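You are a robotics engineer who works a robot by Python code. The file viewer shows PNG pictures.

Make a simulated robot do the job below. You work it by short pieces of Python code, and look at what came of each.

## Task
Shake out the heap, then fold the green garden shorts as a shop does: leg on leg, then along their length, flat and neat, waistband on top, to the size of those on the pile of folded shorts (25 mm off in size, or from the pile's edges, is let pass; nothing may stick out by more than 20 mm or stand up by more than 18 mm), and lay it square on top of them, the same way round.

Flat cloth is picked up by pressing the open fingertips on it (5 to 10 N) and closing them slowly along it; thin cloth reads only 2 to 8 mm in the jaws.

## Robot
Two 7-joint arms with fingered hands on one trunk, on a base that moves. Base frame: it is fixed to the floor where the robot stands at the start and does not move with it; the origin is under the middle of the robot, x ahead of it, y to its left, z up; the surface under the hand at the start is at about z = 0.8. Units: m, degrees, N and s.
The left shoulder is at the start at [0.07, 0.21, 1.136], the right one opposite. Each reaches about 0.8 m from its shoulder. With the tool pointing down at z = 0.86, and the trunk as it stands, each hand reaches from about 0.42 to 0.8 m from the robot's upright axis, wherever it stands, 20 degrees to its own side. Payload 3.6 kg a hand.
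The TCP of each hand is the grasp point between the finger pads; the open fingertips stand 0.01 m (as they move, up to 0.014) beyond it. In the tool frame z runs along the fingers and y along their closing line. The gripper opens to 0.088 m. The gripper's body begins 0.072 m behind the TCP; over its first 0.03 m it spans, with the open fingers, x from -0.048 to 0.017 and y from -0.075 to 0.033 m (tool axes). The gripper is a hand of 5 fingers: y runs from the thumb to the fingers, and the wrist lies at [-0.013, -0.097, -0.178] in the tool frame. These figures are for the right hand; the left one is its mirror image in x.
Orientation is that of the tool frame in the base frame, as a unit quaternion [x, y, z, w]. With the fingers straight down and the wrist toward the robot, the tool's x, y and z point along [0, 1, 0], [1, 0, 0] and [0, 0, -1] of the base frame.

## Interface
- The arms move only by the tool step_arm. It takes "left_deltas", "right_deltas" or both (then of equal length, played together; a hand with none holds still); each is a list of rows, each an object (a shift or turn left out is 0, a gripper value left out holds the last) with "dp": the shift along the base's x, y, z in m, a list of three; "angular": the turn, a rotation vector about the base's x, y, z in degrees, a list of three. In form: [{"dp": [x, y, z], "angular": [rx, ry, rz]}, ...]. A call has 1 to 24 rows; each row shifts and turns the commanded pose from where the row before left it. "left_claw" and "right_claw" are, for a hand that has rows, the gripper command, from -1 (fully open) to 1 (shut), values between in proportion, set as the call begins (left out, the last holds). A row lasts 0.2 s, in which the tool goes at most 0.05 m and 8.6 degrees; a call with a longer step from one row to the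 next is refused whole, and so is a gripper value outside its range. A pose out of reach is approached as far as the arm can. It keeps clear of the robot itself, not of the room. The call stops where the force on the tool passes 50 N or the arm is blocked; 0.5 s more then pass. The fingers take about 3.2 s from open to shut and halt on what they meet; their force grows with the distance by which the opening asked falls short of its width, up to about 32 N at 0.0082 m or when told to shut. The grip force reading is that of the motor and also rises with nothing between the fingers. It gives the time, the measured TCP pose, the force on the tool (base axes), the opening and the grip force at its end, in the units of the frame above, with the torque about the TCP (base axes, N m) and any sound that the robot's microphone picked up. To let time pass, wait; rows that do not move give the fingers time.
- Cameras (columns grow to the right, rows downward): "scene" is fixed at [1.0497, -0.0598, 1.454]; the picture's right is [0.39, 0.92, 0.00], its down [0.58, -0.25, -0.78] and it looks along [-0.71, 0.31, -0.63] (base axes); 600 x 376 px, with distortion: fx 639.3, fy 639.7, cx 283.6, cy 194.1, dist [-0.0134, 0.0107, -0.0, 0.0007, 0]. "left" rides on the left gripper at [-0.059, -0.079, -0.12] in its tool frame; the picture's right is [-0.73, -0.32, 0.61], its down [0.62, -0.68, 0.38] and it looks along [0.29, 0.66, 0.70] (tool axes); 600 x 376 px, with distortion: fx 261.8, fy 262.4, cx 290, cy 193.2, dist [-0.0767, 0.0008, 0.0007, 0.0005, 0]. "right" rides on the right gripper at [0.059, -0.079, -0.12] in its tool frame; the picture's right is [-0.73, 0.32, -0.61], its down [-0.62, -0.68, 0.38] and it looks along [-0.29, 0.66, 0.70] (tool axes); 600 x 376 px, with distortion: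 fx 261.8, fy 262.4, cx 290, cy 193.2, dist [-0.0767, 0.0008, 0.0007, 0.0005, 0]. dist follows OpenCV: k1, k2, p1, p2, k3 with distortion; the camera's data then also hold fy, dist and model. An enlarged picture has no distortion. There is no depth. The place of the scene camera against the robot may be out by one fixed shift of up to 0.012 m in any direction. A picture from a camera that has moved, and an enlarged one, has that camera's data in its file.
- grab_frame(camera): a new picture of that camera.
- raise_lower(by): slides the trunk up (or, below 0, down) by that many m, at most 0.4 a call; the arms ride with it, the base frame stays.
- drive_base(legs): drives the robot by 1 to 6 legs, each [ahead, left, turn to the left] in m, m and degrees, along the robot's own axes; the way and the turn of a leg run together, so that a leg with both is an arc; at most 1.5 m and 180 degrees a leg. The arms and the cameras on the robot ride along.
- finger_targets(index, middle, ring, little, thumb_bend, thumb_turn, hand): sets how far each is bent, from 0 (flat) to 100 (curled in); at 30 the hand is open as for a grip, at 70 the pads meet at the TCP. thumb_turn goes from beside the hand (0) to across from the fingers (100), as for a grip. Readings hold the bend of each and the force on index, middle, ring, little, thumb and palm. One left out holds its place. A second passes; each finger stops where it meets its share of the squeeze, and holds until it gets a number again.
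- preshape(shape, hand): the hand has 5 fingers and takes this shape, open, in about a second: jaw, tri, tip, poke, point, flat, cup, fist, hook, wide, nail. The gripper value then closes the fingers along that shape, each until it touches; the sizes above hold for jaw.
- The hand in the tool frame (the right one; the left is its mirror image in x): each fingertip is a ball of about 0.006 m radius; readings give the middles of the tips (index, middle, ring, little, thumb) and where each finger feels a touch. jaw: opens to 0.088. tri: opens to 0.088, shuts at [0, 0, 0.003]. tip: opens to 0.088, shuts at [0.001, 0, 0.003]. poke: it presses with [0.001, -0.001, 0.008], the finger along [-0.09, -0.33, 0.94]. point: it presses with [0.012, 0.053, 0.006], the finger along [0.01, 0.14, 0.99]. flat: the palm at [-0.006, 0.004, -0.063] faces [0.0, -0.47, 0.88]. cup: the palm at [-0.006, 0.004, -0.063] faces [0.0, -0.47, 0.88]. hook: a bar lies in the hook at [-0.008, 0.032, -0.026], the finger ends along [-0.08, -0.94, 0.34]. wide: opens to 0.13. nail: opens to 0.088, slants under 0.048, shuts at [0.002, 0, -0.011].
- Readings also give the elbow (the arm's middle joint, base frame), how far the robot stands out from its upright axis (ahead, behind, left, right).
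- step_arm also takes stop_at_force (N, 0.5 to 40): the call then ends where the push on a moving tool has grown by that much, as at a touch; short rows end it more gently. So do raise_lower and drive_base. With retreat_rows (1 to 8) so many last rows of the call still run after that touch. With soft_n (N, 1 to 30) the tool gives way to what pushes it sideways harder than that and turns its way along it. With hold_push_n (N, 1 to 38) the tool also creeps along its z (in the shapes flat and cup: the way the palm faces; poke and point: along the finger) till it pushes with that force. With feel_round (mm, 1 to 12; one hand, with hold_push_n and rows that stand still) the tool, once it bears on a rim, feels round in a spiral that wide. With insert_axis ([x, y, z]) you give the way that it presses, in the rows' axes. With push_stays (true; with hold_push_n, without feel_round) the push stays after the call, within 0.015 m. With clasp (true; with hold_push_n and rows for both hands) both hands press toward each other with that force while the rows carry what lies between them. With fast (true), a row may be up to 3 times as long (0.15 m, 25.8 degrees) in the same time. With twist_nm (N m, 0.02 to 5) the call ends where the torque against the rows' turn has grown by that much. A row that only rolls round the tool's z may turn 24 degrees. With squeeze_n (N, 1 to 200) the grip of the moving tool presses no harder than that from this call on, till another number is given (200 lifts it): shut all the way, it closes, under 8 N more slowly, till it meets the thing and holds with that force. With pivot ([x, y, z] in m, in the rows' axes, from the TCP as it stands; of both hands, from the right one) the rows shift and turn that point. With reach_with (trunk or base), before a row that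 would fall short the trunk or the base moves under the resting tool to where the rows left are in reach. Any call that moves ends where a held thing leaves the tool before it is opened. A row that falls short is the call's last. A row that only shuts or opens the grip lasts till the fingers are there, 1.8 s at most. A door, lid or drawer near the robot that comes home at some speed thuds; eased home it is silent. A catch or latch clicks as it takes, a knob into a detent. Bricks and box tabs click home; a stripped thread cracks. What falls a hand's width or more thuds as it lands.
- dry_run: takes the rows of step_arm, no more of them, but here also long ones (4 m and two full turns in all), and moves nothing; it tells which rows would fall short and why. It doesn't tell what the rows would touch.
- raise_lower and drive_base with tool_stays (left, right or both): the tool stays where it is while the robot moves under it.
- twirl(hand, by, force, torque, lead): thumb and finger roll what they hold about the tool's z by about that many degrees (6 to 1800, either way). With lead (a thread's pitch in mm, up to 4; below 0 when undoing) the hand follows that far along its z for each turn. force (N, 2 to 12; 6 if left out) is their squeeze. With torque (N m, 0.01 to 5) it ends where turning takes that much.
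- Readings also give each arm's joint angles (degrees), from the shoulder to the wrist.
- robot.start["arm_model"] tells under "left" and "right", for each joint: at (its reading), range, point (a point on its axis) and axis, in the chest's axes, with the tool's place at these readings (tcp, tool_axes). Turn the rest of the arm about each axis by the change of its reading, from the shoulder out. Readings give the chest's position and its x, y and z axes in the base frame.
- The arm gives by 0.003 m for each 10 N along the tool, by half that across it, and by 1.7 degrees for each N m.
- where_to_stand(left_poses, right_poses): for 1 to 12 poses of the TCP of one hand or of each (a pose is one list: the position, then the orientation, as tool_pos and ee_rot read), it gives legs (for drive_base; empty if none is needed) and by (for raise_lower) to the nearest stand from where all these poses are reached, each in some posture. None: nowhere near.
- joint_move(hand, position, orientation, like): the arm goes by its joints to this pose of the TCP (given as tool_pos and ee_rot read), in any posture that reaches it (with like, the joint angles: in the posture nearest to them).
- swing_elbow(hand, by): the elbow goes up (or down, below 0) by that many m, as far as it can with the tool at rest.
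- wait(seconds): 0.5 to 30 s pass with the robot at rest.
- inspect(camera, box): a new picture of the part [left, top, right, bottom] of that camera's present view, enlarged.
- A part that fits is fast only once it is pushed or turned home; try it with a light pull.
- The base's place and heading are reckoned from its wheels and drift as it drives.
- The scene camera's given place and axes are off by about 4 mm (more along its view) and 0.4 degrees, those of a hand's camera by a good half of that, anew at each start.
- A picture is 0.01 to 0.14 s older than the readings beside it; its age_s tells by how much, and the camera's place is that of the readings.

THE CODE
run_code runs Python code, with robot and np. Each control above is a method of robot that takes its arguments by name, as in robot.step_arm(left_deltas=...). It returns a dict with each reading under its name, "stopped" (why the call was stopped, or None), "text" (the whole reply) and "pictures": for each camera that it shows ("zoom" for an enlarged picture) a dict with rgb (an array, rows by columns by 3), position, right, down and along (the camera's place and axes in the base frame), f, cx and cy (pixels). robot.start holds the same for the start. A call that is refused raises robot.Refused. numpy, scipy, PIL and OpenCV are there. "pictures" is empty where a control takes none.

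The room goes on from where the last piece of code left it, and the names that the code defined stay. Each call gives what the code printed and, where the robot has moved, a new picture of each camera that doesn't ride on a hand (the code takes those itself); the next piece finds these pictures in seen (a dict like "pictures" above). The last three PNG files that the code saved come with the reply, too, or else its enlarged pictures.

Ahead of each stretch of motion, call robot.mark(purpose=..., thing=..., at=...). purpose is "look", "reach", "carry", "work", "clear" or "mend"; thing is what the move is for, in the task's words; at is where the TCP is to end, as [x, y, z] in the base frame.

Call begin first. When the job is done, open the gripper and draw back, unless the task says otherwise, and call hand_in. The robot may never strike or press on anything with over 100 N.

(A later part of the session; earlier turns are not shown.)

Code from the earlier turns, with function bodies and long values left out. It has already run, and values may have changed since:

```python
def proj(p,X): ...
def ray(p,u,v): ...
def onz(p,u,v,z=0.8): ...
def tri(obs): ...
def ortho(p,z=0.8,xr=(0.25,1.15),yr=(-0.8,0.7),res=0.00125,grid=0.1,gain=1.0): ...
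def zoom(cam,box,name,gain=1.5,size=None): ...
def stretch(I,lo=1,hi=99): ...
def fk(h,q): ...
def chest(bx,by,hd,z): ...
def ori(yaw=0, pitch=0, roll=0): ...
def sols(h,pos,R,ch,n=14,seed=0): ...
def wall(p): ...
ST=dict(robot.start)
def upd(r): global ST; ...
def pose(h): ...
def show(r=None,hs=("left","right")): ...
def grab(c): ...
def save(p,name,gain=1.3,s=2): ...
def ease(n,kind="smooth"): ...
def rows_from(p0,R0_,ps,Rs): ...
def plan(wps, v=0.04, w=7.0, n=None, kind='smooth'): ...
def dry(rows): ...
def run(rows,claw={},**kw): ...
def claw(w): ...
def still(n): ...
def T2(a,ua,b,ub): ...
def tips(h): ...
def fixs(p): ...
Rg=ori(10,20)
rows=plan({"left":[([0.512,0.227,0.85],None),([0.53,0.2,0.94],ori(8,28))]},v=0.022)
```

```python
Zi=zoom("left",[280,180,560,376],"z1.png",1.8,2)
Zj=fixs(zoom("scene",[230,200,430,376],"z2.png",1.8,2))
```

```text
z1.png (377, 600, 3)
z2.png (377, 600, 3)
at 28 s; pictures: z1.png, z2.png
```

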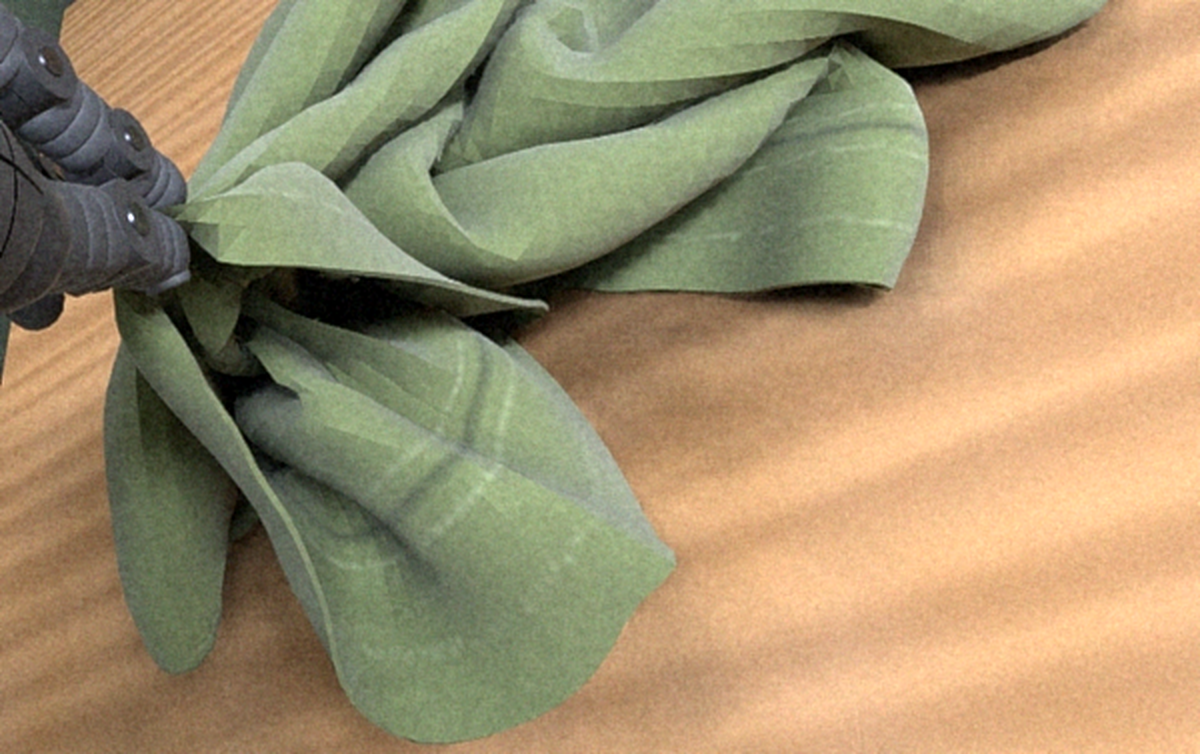

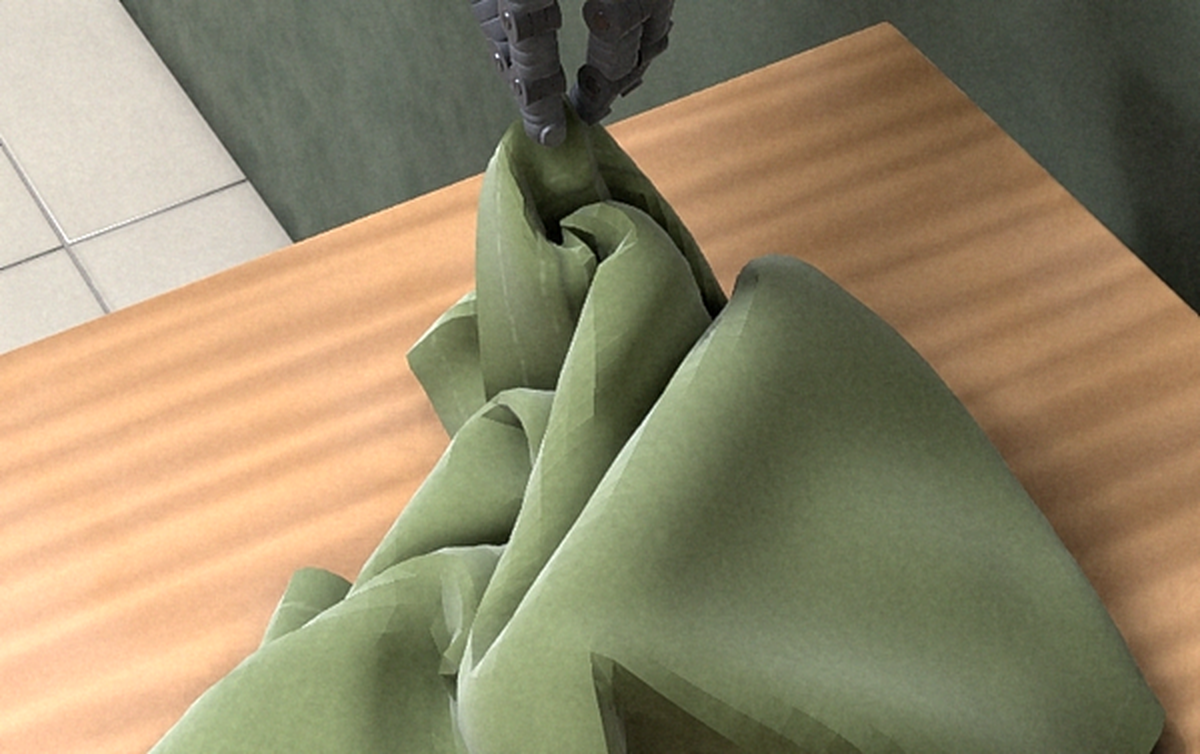

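```python
print("C",T2(Zi,(675,560),Zj,(407,355)))
print("A",T2(Zi,(892,289),Zj,(296,572)))
for nm,uv in dict(A=(892,289),Aseam=(927,130),top=(600,290),kink=(910,85)).items():
    print(nm,onz(Zi,uv[0]/2,uv[1]/2,0.81))
ortho(Zi,z=0.813,xr=(0.44,0.66),yr=(0.02,0.30),res=0.00025,grid=0.02,gain=1.6).save("a.png")
s=sols("right",[0.572,0.112,0.816],ori(39,20),chest(0.021,-0.163,0,1.136))
for q,e,m in s[:5]: print(q.round(0),e.round(3),round(m))
```

```text
C (array([0.5098, 0.1643, 0.8297]), [array([-1.3,  0.1]), array([-0.5,  0.3])])
A (array([0.5582, 0.1071, 0.8084]), [array([-3.1,  0.5]), array([-1.6,  0.3])])
A [0.5567 0.1063 0.81  ]
Aseam [0.5888 0.079  0.81  ]
top [0.5856 0.1565 0.81  ]
kink [0.6024 0.0738 0.81  ]
[  62.  -18.  -88.   51. -162.   38. -124.] [ 0.339 -0.253  1.006] 2
[  78.  -21. -116.   51. -150.   31.  -98.] [ 0.356 -0.24   1.066] 2
[  68.  -18.  -98.   51. -158.   36. -115.] [ 0.348 -0.252  1.026] 5
[  75.  -20. -112.   51. -152.   32. -103.] [ 0.355 -0.244  1.056] 3
[  71.  -18. -103.   51. -155.   35. -110.] [ 0.352 -0.25   1.037] 5
at 28 s; pictures: a.png
```

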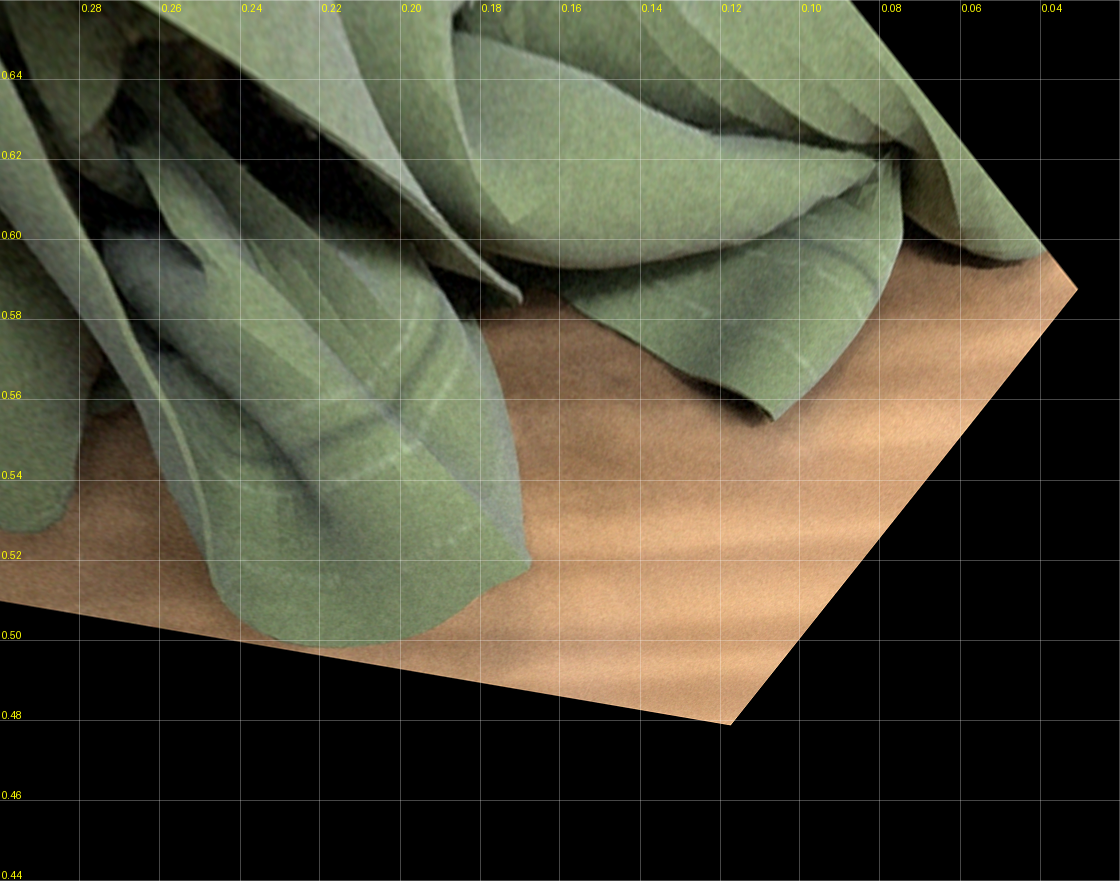

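```python
robot.mark(purpose="reach",thing="right end of the waistband",at=[0.575,0.105,0.812])
RA=ori(40,8)
pl,_=pose("left")
rows=plan({"right":[([0.57,-0.08,0.95],ori(25,5)),([0.571,0.06,0.87],ori(38,8)),([0.574,0.102,0.85],RA)],
           "left":[(pl,ori(-4,28)),(pl,ori(-10,28)),(pl,ori(-10,28))]})
if dry(rows):
    run(rows,{"right":claw(0.04)}); show(); print(tips("right"))
    save(grab("right"),"a.png",1.6)
    Zk=zoom("right",[200,140,380,320],"z1.png",1.7,2)
```

```text
dry: 13 rows: every row is in reach
  >> ["left joints allow a turn about the tool's z of: [0.0, -70.0]", "right joints allow a turn about the tool's z of: [10.0, -20.0]"]
t 32.0 stopped None base [0.0207, -0.1648, 0.0] chest z 1.1358
  left [0.5297 0.2001 0.9391] ypr [-9.9 27.9 -0. ] F [-0.7, -1.9, 0.0] w 0.0 g 14.1 ff [0.0, 0.1, 0.0, 0.1, 0.1, 0.0]
     q [91.6, 92.5, -108.0, 121.1, 24.7, -21.6, 63.1] elbow [0.104, 0.354, 1.127] wall 0.131
  right [0.5727 0.101  0.8499] ypr [40.1  8.   0.3] F [-0.1, 0.0, -0.4] w 0.0402 g 0.1 ff [0.0, 0.0, 0.0, 0.0, 0.0, 0.0]
     q [76.4, -18.8, -96.0, 49.8, -129.3, 43.6, -134.9] elbow [0.361, -0.248, 1.067] wall 0.757
[[0.5891 0.1219 0.8495]
 [0.5988 0.1111 0.8506]
 [0.6077 0.1008 0.8537]
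 [0.6157 0.09   0.8637]
 [0.5531 0.0841 0.8436]]
z1.png (377, 600, 3)
at 32 s; pictures: scene, a.png, z1.png
```

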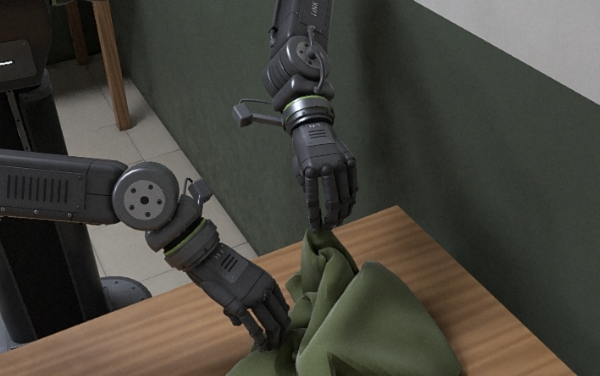

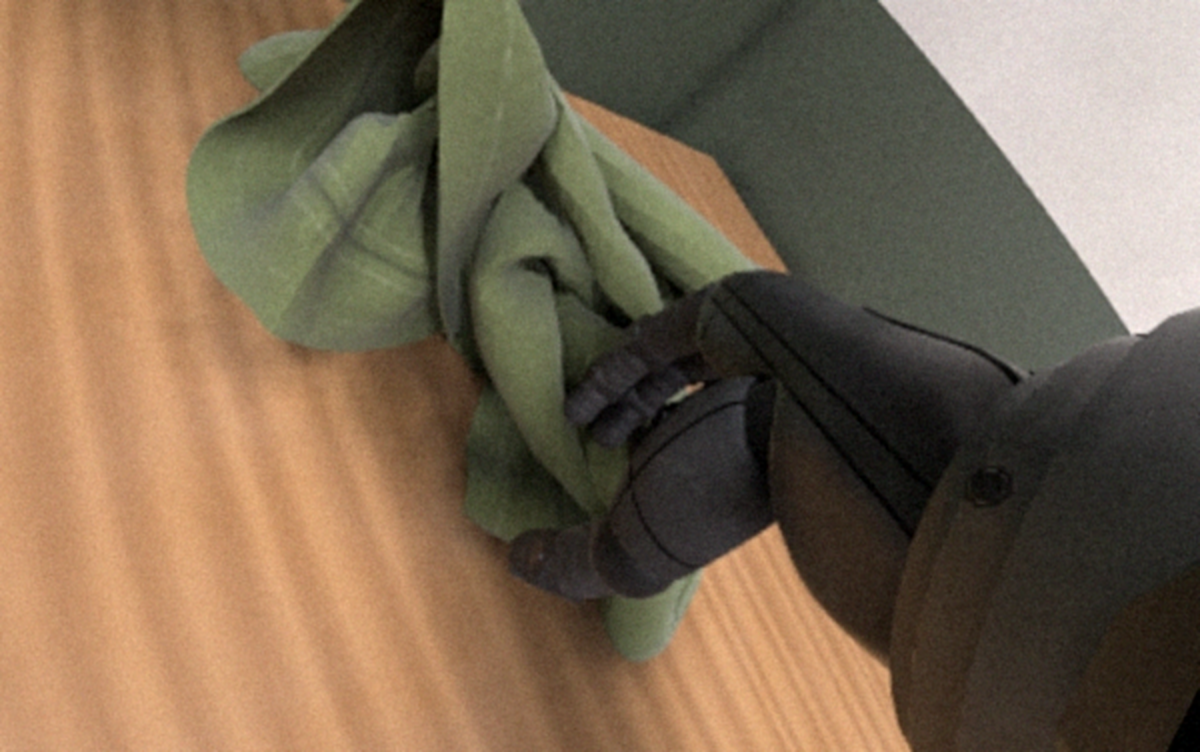

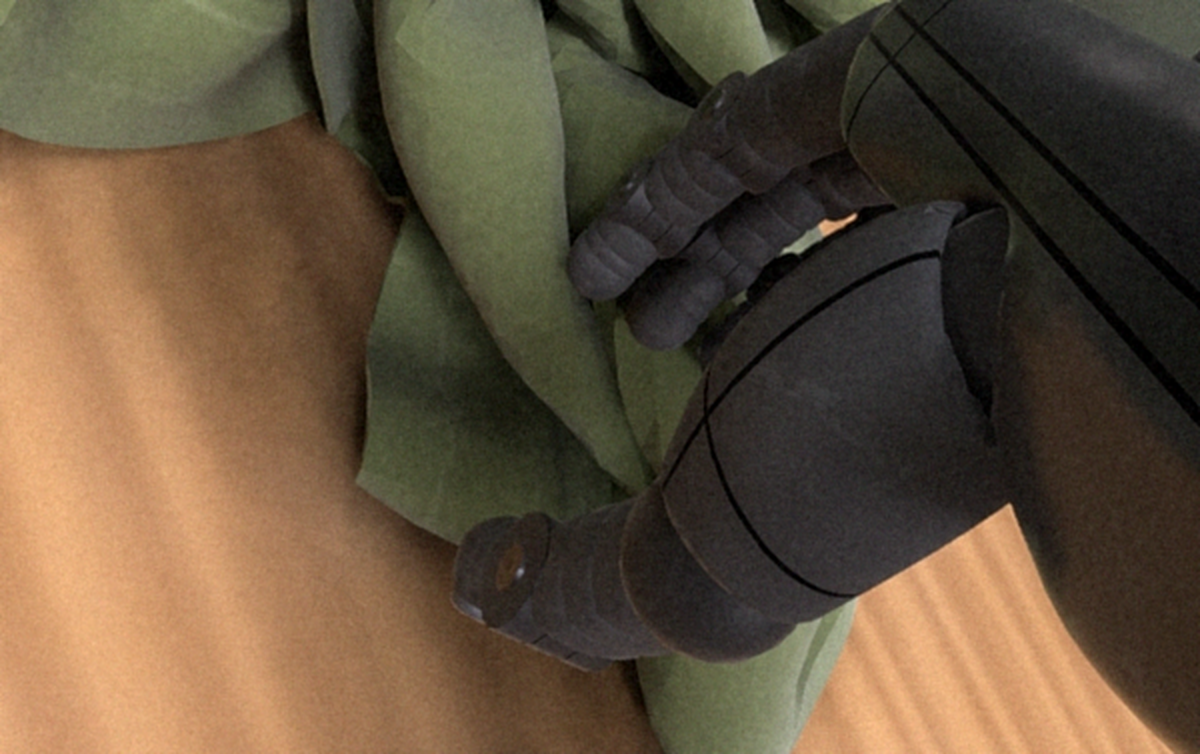

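```python
rows=plan({"right":[([0.571,0.102,0.822],RA)]},v=0.012)
run(rows,{"right":claw(0.034)},squeeze_n=14)
r=run({"right":[{"dp":[0,0,-0.004]}]*4},stop_at_force=4); show(hs=["right"]); print(tips("right"))
zoom("right",[200,140,380,320],"z1.png",2.2,2);
```

```text
>> ["right joints allow a turn about the tool's z of: [10.0, -10.0]"]
STOPPED stopped in row 4 (right hand): the force on the tool changed by as much as was asked; the commanded pose now lies on the row's line, as far along as the tool got
  >> ["right joints allow a turn about the tool's z of: [0.0, -10.0]", "stopped in row 4 (right hand): the force on the tool changed by as much as was asked; the commanded pose now lies on the row's line, as far along as the tool got"]
t 34.8 stopped stopped in row 4 (right hand): the force on the tool changed by as much as was asked; the commanded pose now lies on the row's line, as far along as the tool got base [0.0207, -0.1648, 0.0] chest z 1.1367
  right [0.5713 0.1022 0.8152] ypr [40.2  8.2 -0.2] F [-0.3, -0.6, 3.0] w 0.035 g 0.0 ff [0.0, 0.0, 0.1, 0.0, 0.0, 0.1]
     q [70.4, -20.7, -94.3, 44.7, -135.1, 41.1, -136.8] elbow [0.349, -0.239, 1.042] wall 0.747
[[0.5856 0.1213 0.815 ]
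 [0.595  0.1103 0.8157]
 [0.6026 0.0992 0.8186]
 [0.6125 0.0898 0.8283]
 [0.5539 0.0878 0.8099]]
z1.png (377, 600, 3)
at 35 s; pictures: scene, z1.png
```

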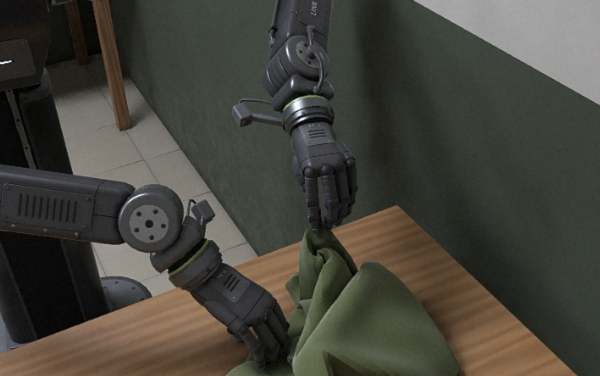

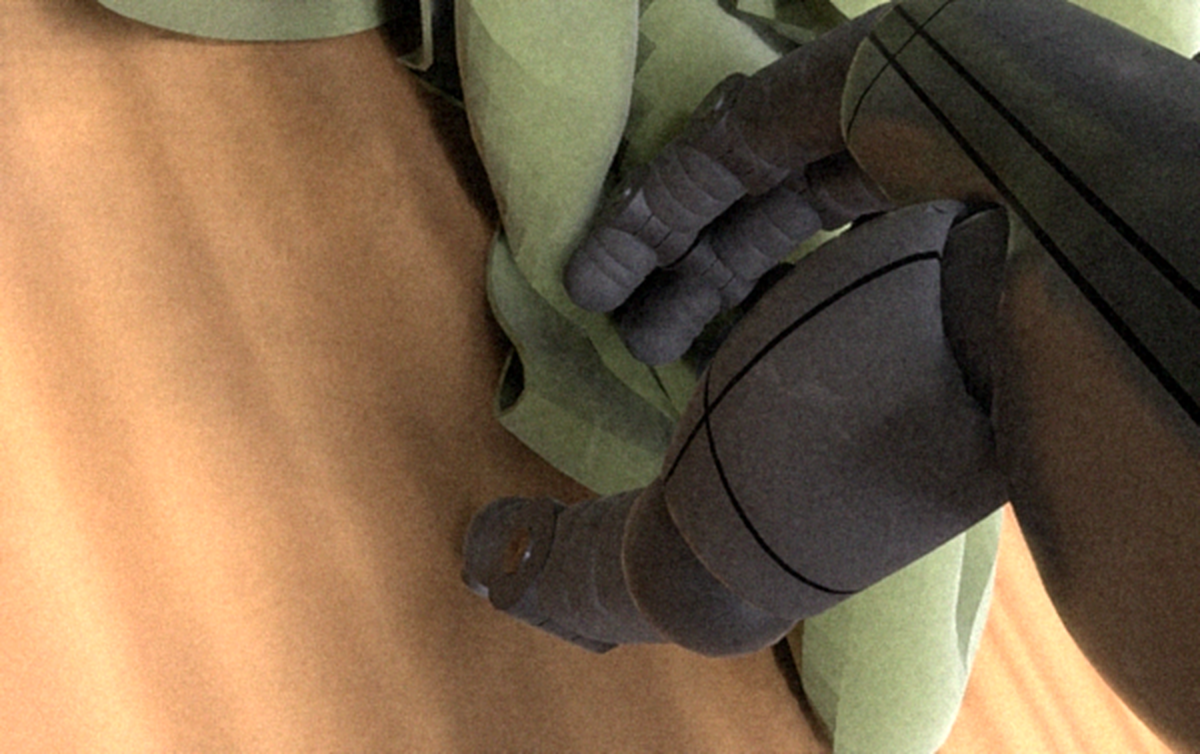

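```python
n_=np.array([np.cos(np.radians(40)),np.sin(np.radians(40)),0]); xl=np.array([-n_[1],n_[0],0])
p,_=pose("right")
q=p-0.005*n_+0.002*xl
rows=plan({"right":[(p+[0,0,0.012]-0.002*n_,RA),(q+[0,0,0.012],RA),(q+[0,0,0.001],RA)]},v=0.005)
run(rows,{"right":claw(0.024)}); show(hs=["right"]); print(tips("right"))
zoom("right",[200,140,380,320],"z1.png",2.2,2);
```

```text
>> ["right joints allow a turn about the tool's z of: [10.0, -20.0]"]
t 37.2 stopped None base [0.0207, -0.1648, 0.0] chest z 1.1368
  right [0.5657 0.1    0.8158] ypr [39.8  8.  -0.1] F [0.3, -0.2, 1.2] w 0.0229 g 0.1 ff [0.0, 0.0, 0.1, 0.1, 0.0, 0.0]
     q [70.6, -19.4, -94.7, 47.8, -136.1, 42.5, -134.2] elbow [0.352, -0.245, 1.042] wall 0.753
[[0.5756 0.115  0.8149]
 [0.5858 0.105  0.8141]
 [0.5942 0.0939 0.8177]
 [0.6025 0.085  0.8288]
 [0.5515 0.0883 0.8113]]
z1.png (377, 600, 3)
at 37 s; pictures: scene, z1.png
```

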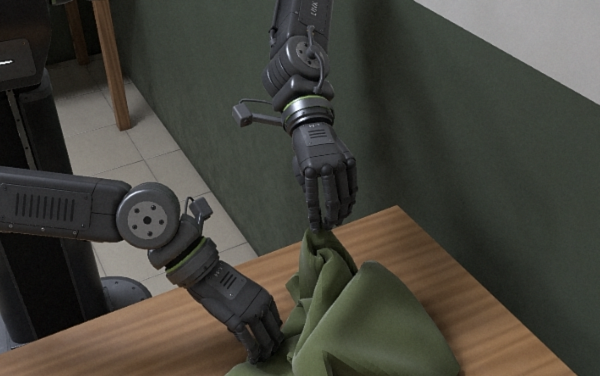

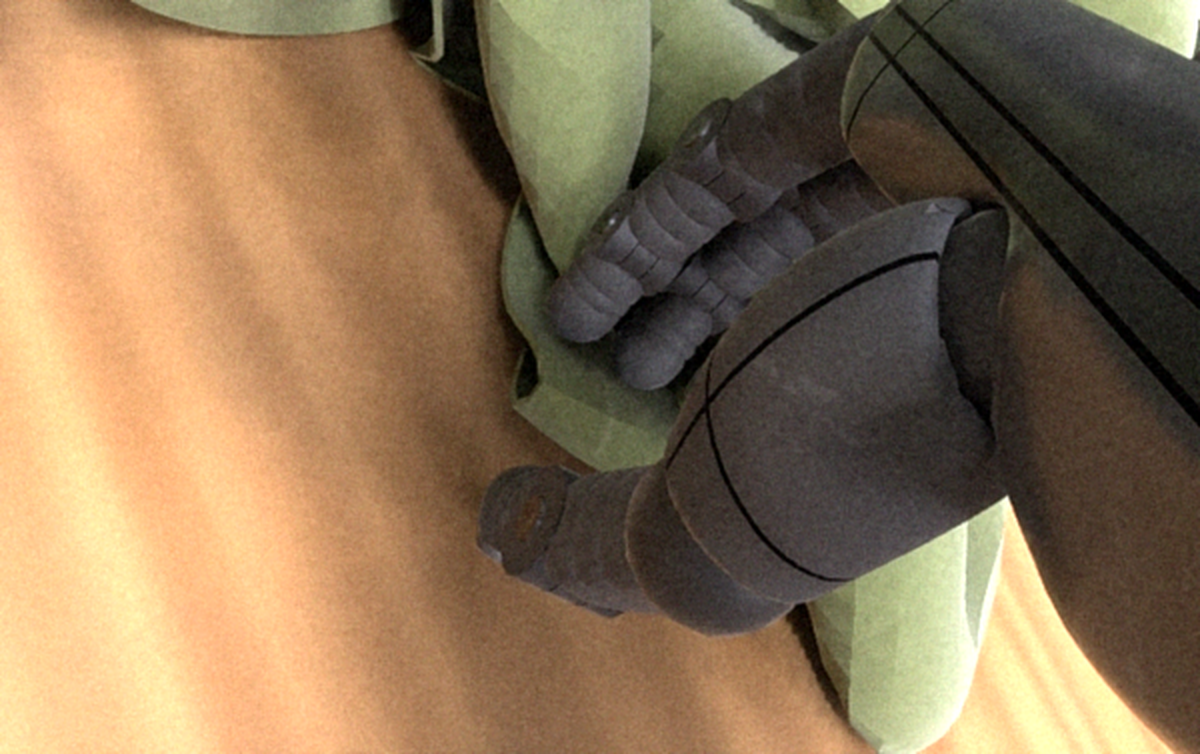

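```python
d=(0.003*n_-0.001*xl+np.array([0,0,-0.0045]))/2
run({"right":[{"dp":list(map(float,d))}]*2}); show(hs=["right"])
run({"right":still(6)},{"right":1},squeeze_n=14); show(hs=["right"]); print(ST["right_fingertips"])
zoom("right",[200,140,380,320],"z1.png",2.2,2);
```

```text
>> ["right joints allow a turn about the tool's z of: [0.0, -10.0]"]
t 38.1 stopped None base [0.0207, -0.1648, 0.0] chest z 1.1369
  right [0.5688 0.1011 0.8126] ypr [39.8  8.  -0.1] F [-1.2, -1.2, 4.2] w 0.023 g 0.1 ff [0.1, 0.1, 0.0, 0.0, 1.8, 0.0]
     q [70.2, -20.5, -94.7, 45.1, -135.4, 41.2, -135.7] elbow [0.349, -0.24, 1.041] wall 0.748
  >> ["right joints allow a turn about the tool's z of: [0.0, -10.0]"]
t 40.7 stopped None base [0.0207, -0.1648, 0.0] chest z 1.1368
  right [0.5692 0.1015 0.8127] ypr [39.8  8.  -0.1] F [0.4, -0.3, 4.4] w 0.0 g 14.0 ff [0.0, 0.1, 0.0, 0.1, 0.0, 0.0]
     q [70.2, -20.6, -94.7, 45.0, -135.2, 41.2, -135.9] elbow [0.349, -0.24, 1.041] wall 0.748
[[0.0075, -0.004, 0.0018], [-0.0091, 0.0028, 0.0043], [-0.023, -0.0014, -0.0005], [-0.0353, 0.0001, -0.01], [-0.0002, -0.0049, 0.0027]]
z1.png (377, 600, 3)
at 41 s; pictures: scene, z1.png
```

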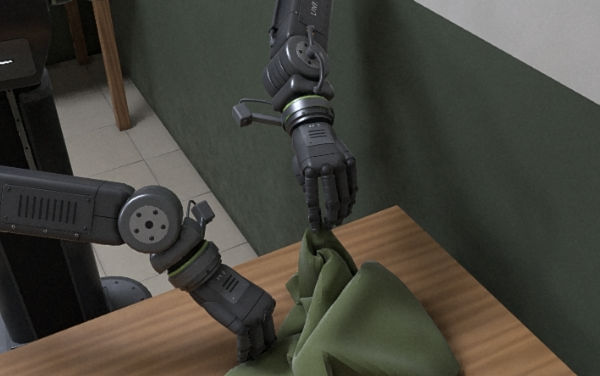

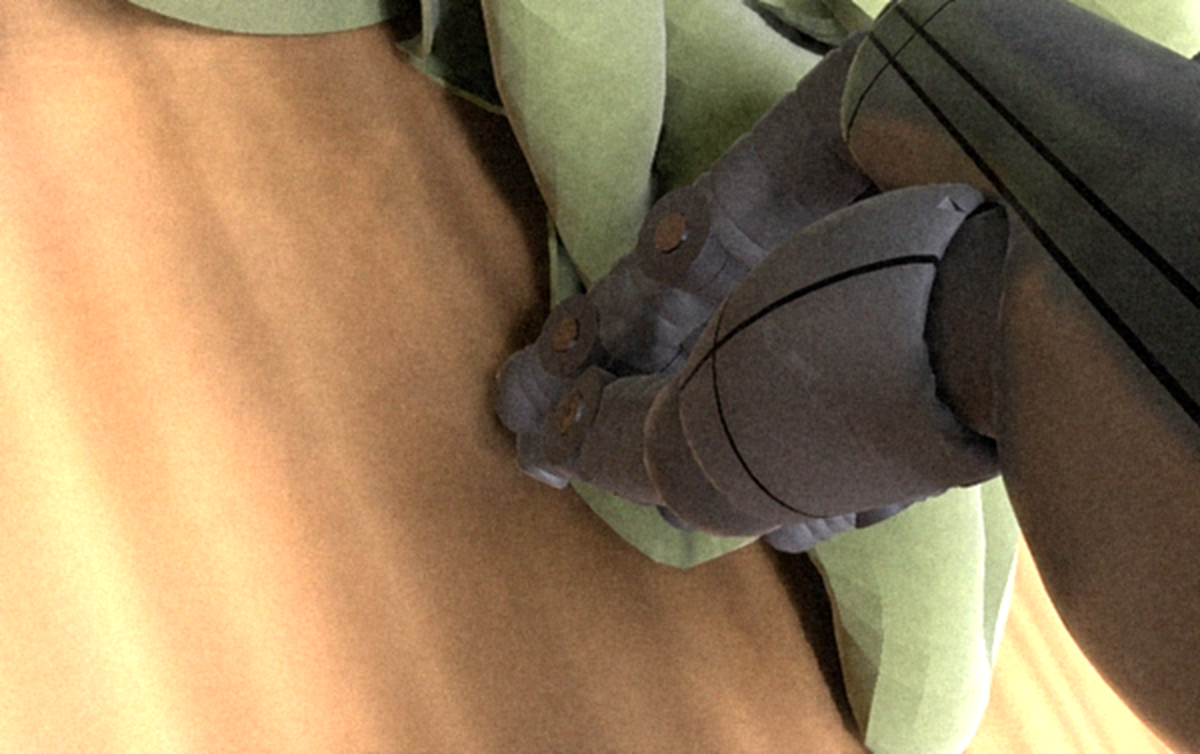

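```python
robot.mark(purpose="work",thing="draw the waistband's right end out of the heap",at=[0.545,0.07,0.865])
rows=plan({"right":[([0.565,0.097,0.828],None),([0.545,0.07,0.865],ori(38,12))]},v=0.015)
run(rows); show(hs=["right"]); print(ST["right_fingertips"])
save(grab("left"),"a.png",1.6)
zoom("right",[200,140,380,320],"z1.png",2.2,2);
```

```text
>> ["right joints allow a turn about the tool's z of: [50.0, -30.0]"]
t 42.6 stopped None base [0.0207, -0.1648, 0.0] chest z 1.1368
  right [0.5451 0.0697 0.8627] ypr [37.8 11.9  0.1] F [0.3, 0.2, -1.1] w 0.0 g 14.1 ff [0.1, 0.1, 0.0, 0.0, 0.0, 0.1]
     q [74.8, -7.6, -93.9, 73.2, -145.5, 52.3, -119.2] elbow [0.378, -0.306, 1.056] wall 0.817
[[0.0067, -0.0024, 0.0014], [-0.0087, 0.0034, 0.0047], [-0.023, -0.0014, -0.0005], [-0.0353, 0.0001, -0.01], [-0.0005, -0.0031, 0.0021]]
z1.png (377, 600, 3)
at 43 s; pictures: scene, a.png, z1.png
```

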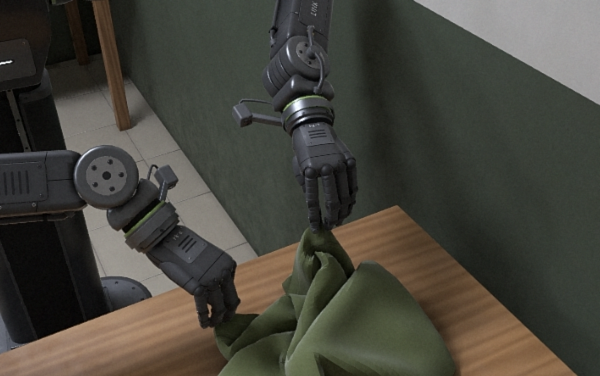

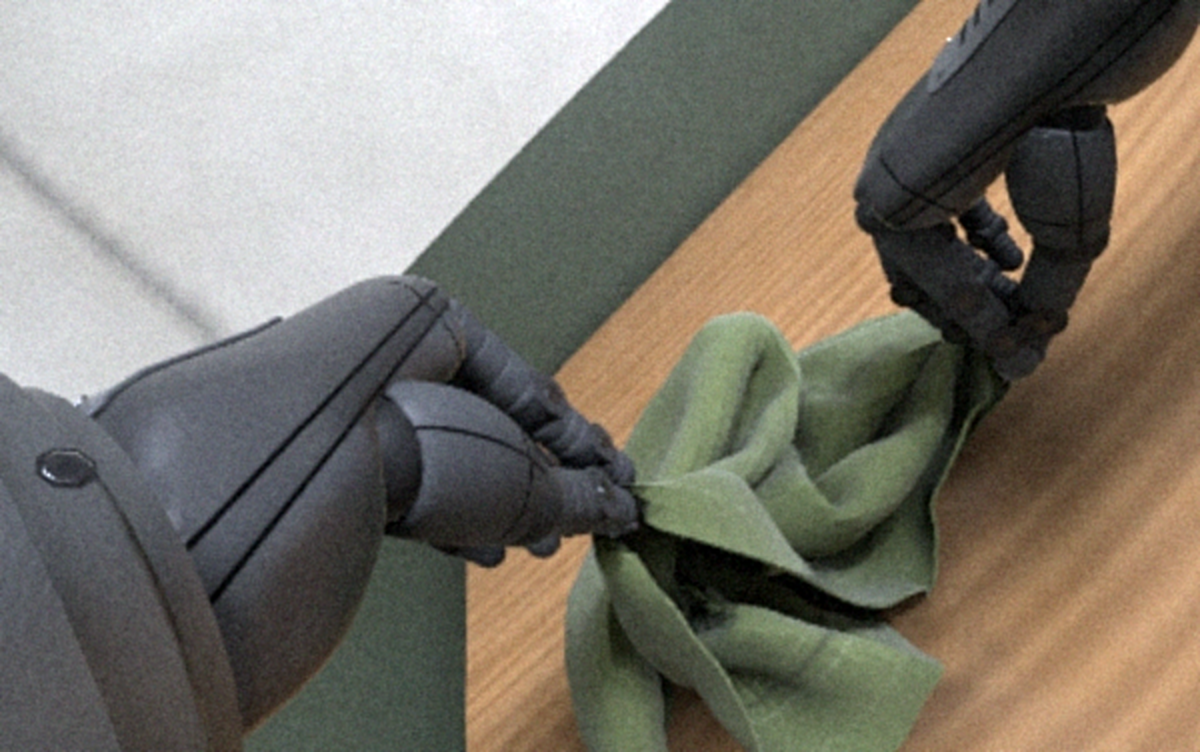

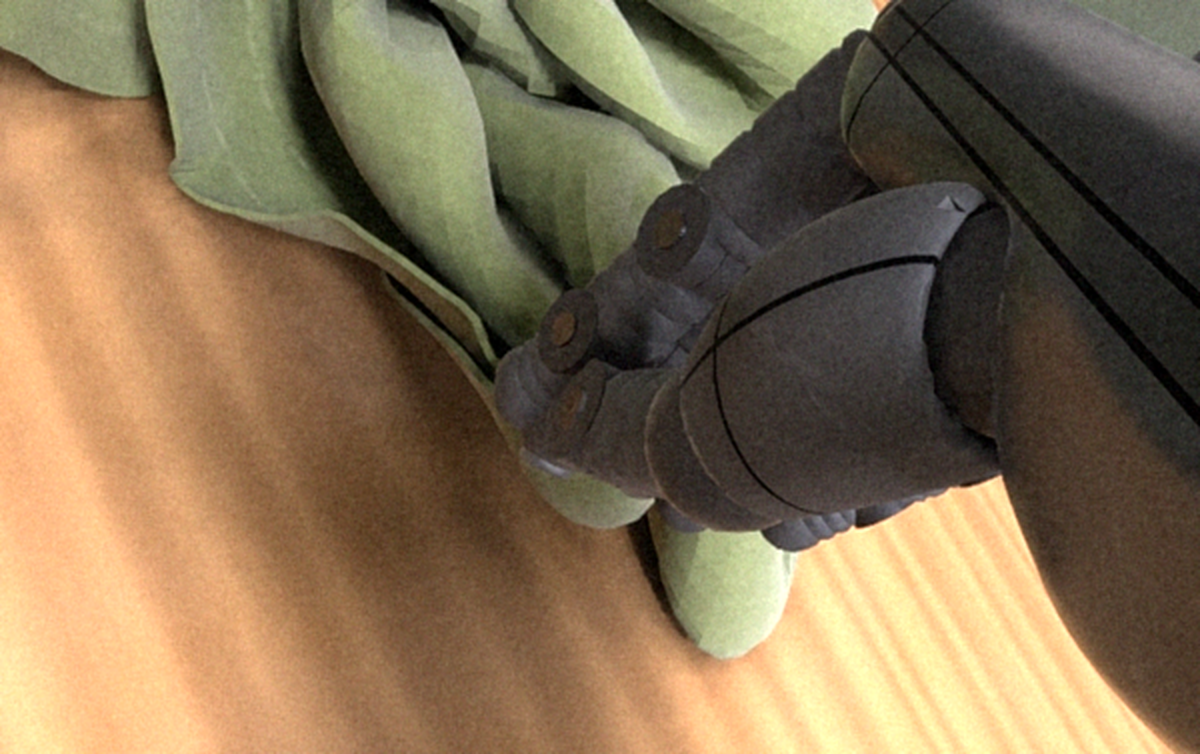

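```python
zoom("scene",[170,280,280,360],"z1.png",2.5,2);
zoom("left",[440,140,560,230],"z2.png",2.5,2);
Zl=zoom("left",[280,230,520,376],"z3.png",1.8,2);
```

```text
z1.png (377, 600, 3)
z2.png (377, 600, 3)
z3.png (377, 600, 3)
at 43 s; pictures: z1.png, z2.png, z3.png
```

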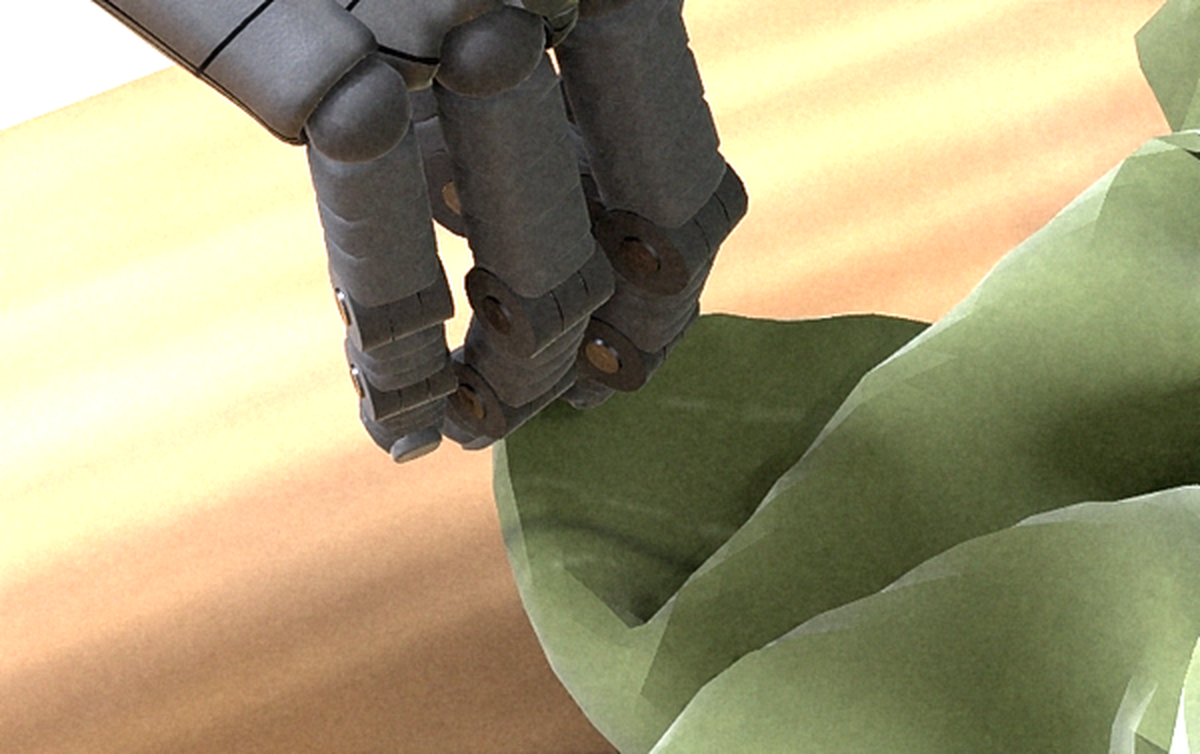

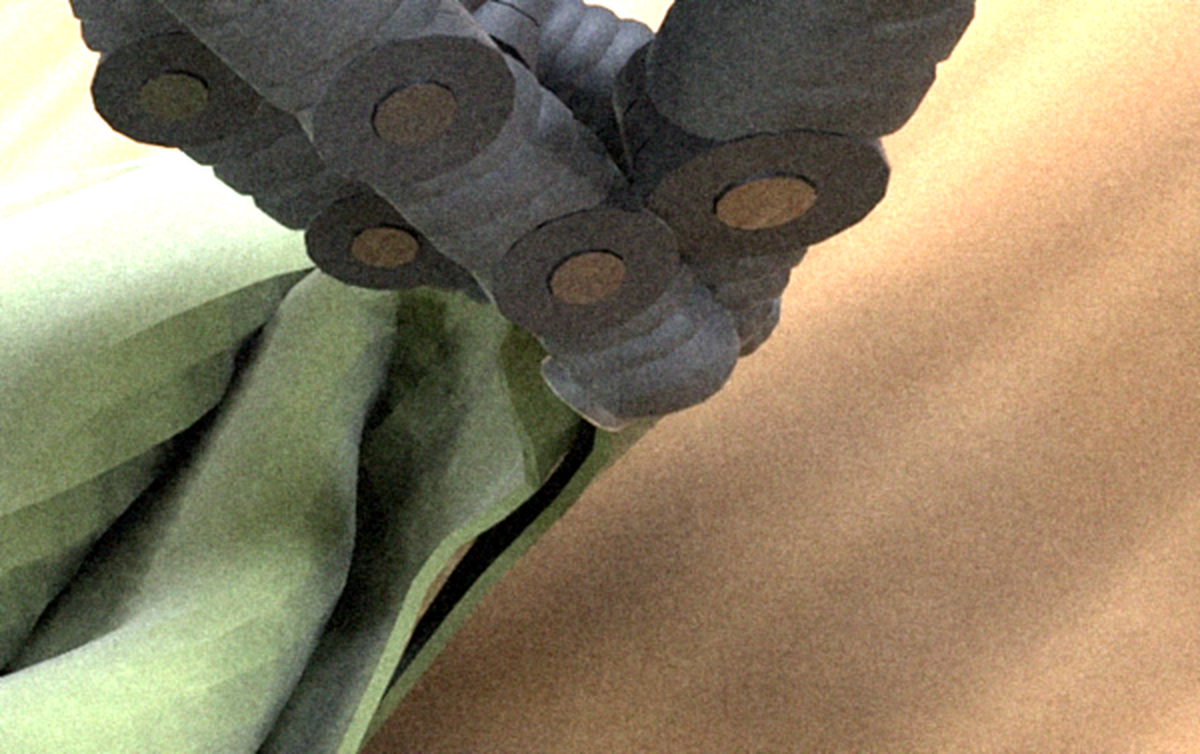

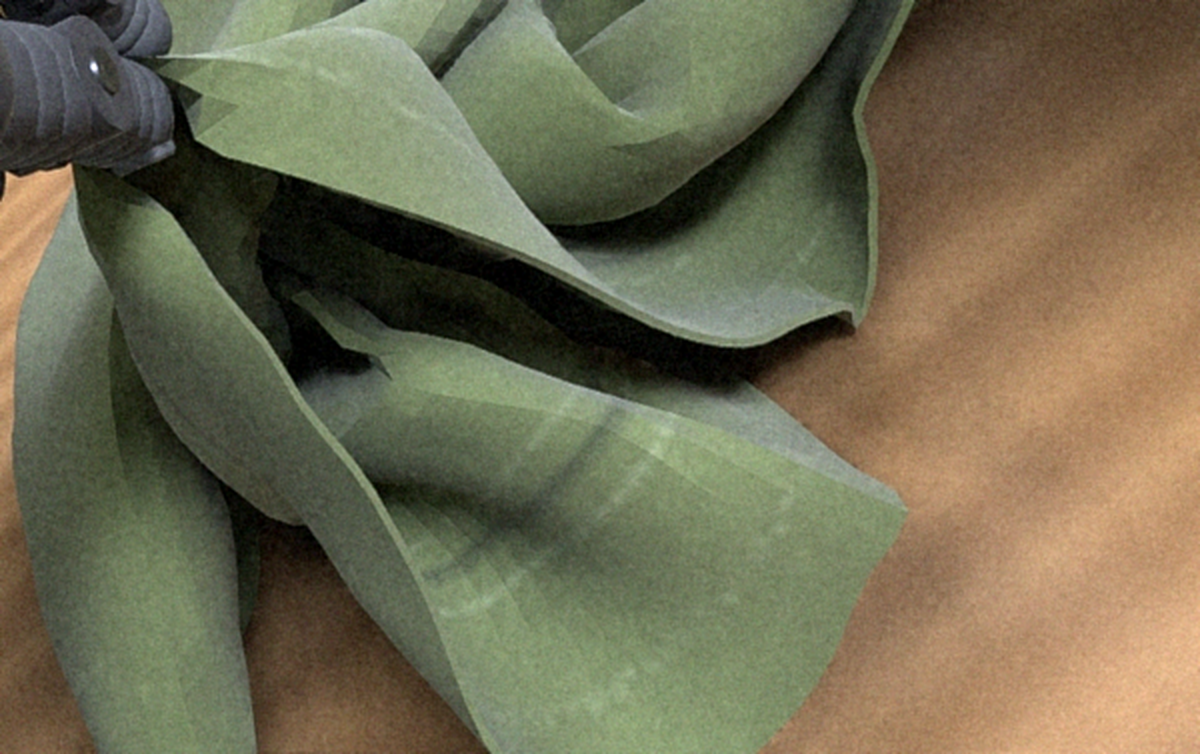

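```python
robot.mark(purpose="work",thing="lift the green garden shorts by the waistband's end",at=[0.54,-0.01,1.12])
rows=plan({"right":[([0.545,0.06,0.91],ori(37,12)),([0.54,0.03,1.02],ori(35,15)),([0.54,-0.01,1.12],ori(30,20))],
           "left":[([0.53,0.2,0.94],ori(-10,28)),([0.52,0.225,0.975],ori(-14,28)),([0.51,0.25,1.0],ori(-18,28))]},v=0.02)
if dry(rows):
    run(rows,{"left":claw(0.06)}); show(); print(ST["right_fingertips"])
    L4=grab("left"); save(L4,"a.png",1.6); R4=grab("right"); save(R4,"b.png",1.6)
```

```text
dry: 16 rows: every row is in reach
  >> ["left joints allow a turn about the tool's z of: [0.0, 0.0]", "right joints allow a turn about the tool's z of: [60.0, -40.0]"]
t 46.6 stopped None base [0.0207, -0.1648, 0.0] chest z 1.1375
  left [0.5101 0.2504 1.0001] ypr [-18.   28.1  -0.1] F [-1.4, -2.0, 0.6] w 0.0605 g 0.1 ff [0.1, 0.0, 0.0, 0.0, 0.0, 0.0]
     q [88.4, 100.6, -93.1, 114.2, 99.4, -20.8, -12.3] elbow [0.062, 0.353, 1.137] wall 0.128
  right [ 0.5393 -0.0095  1.1202] ypr [30.1 19.6  0. ] F [0.9, 0.3, -2.2] w 0.0 g 13.9 ff [0.0, 0.1, 0.0, 0.1, 0.0, 0.0]
     q [105.8, 7.9, -85.3, 96.7, -124.9, 68.1, -111.7] elbow [0.384, -0.388, 1.224] wall 0.899
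[[0.0067, -0.0024, 0.0014], [-0.0087, 0.0034, 0.0047], [-0.023, -0.0014, -0.0005], [-0.0353, 0.0001, -0.01], [-0.0005, -0.0031, 0.0021]]
at 47 s; pictures: scene, a.png, b.png
```

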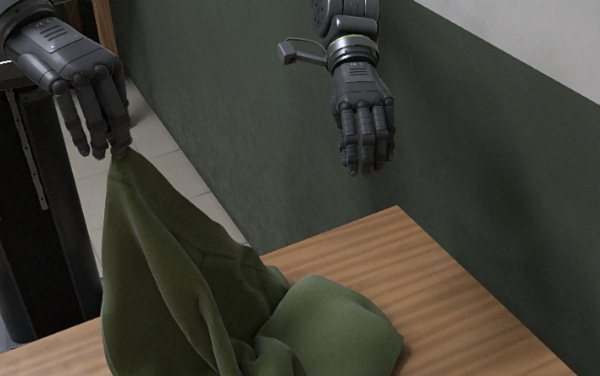

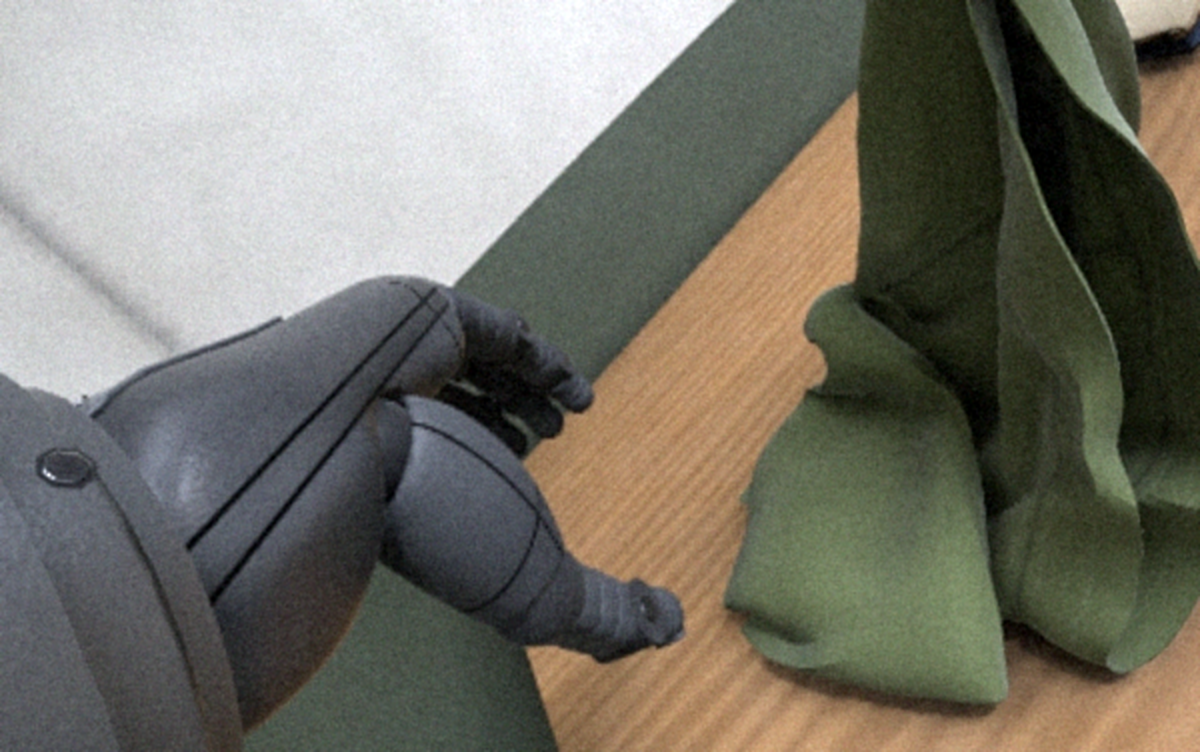

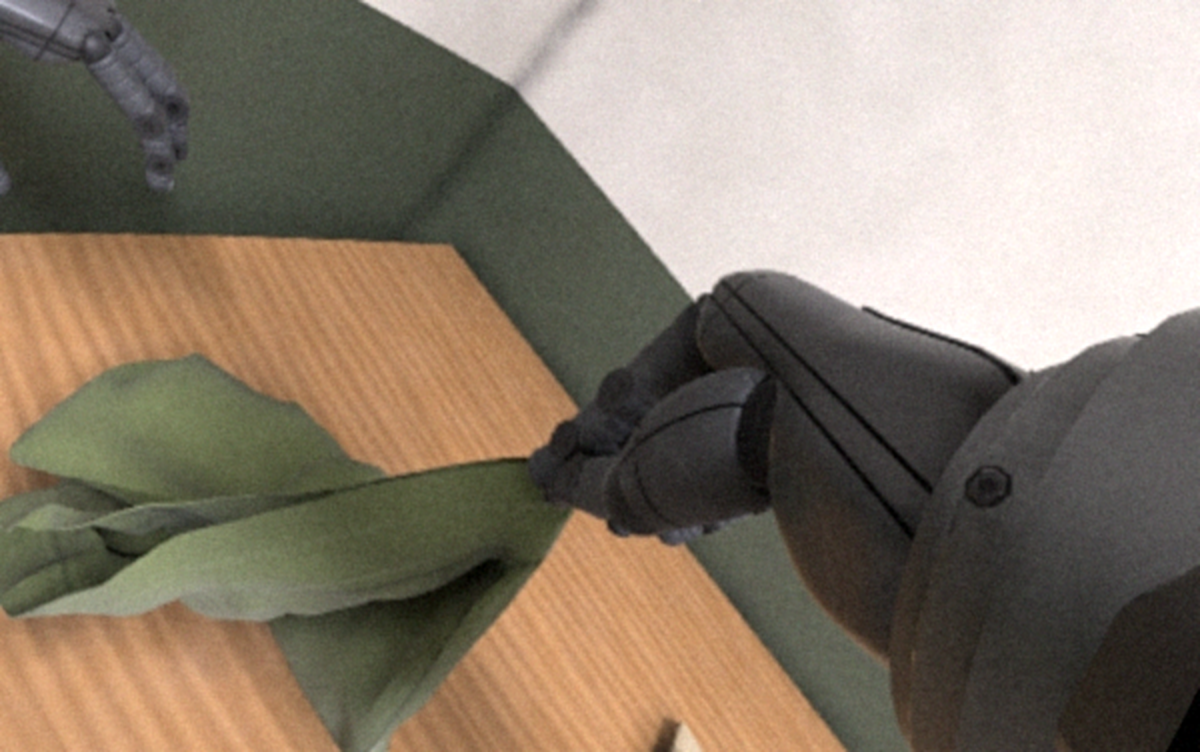

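```python
Zm=zoom("left",[440,180,600,360],"z1.png",2.2,2)
Zn=zoom("right",[0,220,130,330],"z2.png",2.0,2)
```

```text
z1.png (377, 600, 3)
z2.png (377, 600, 3)
at 47 s; pictures: z1.png, z2.png
```

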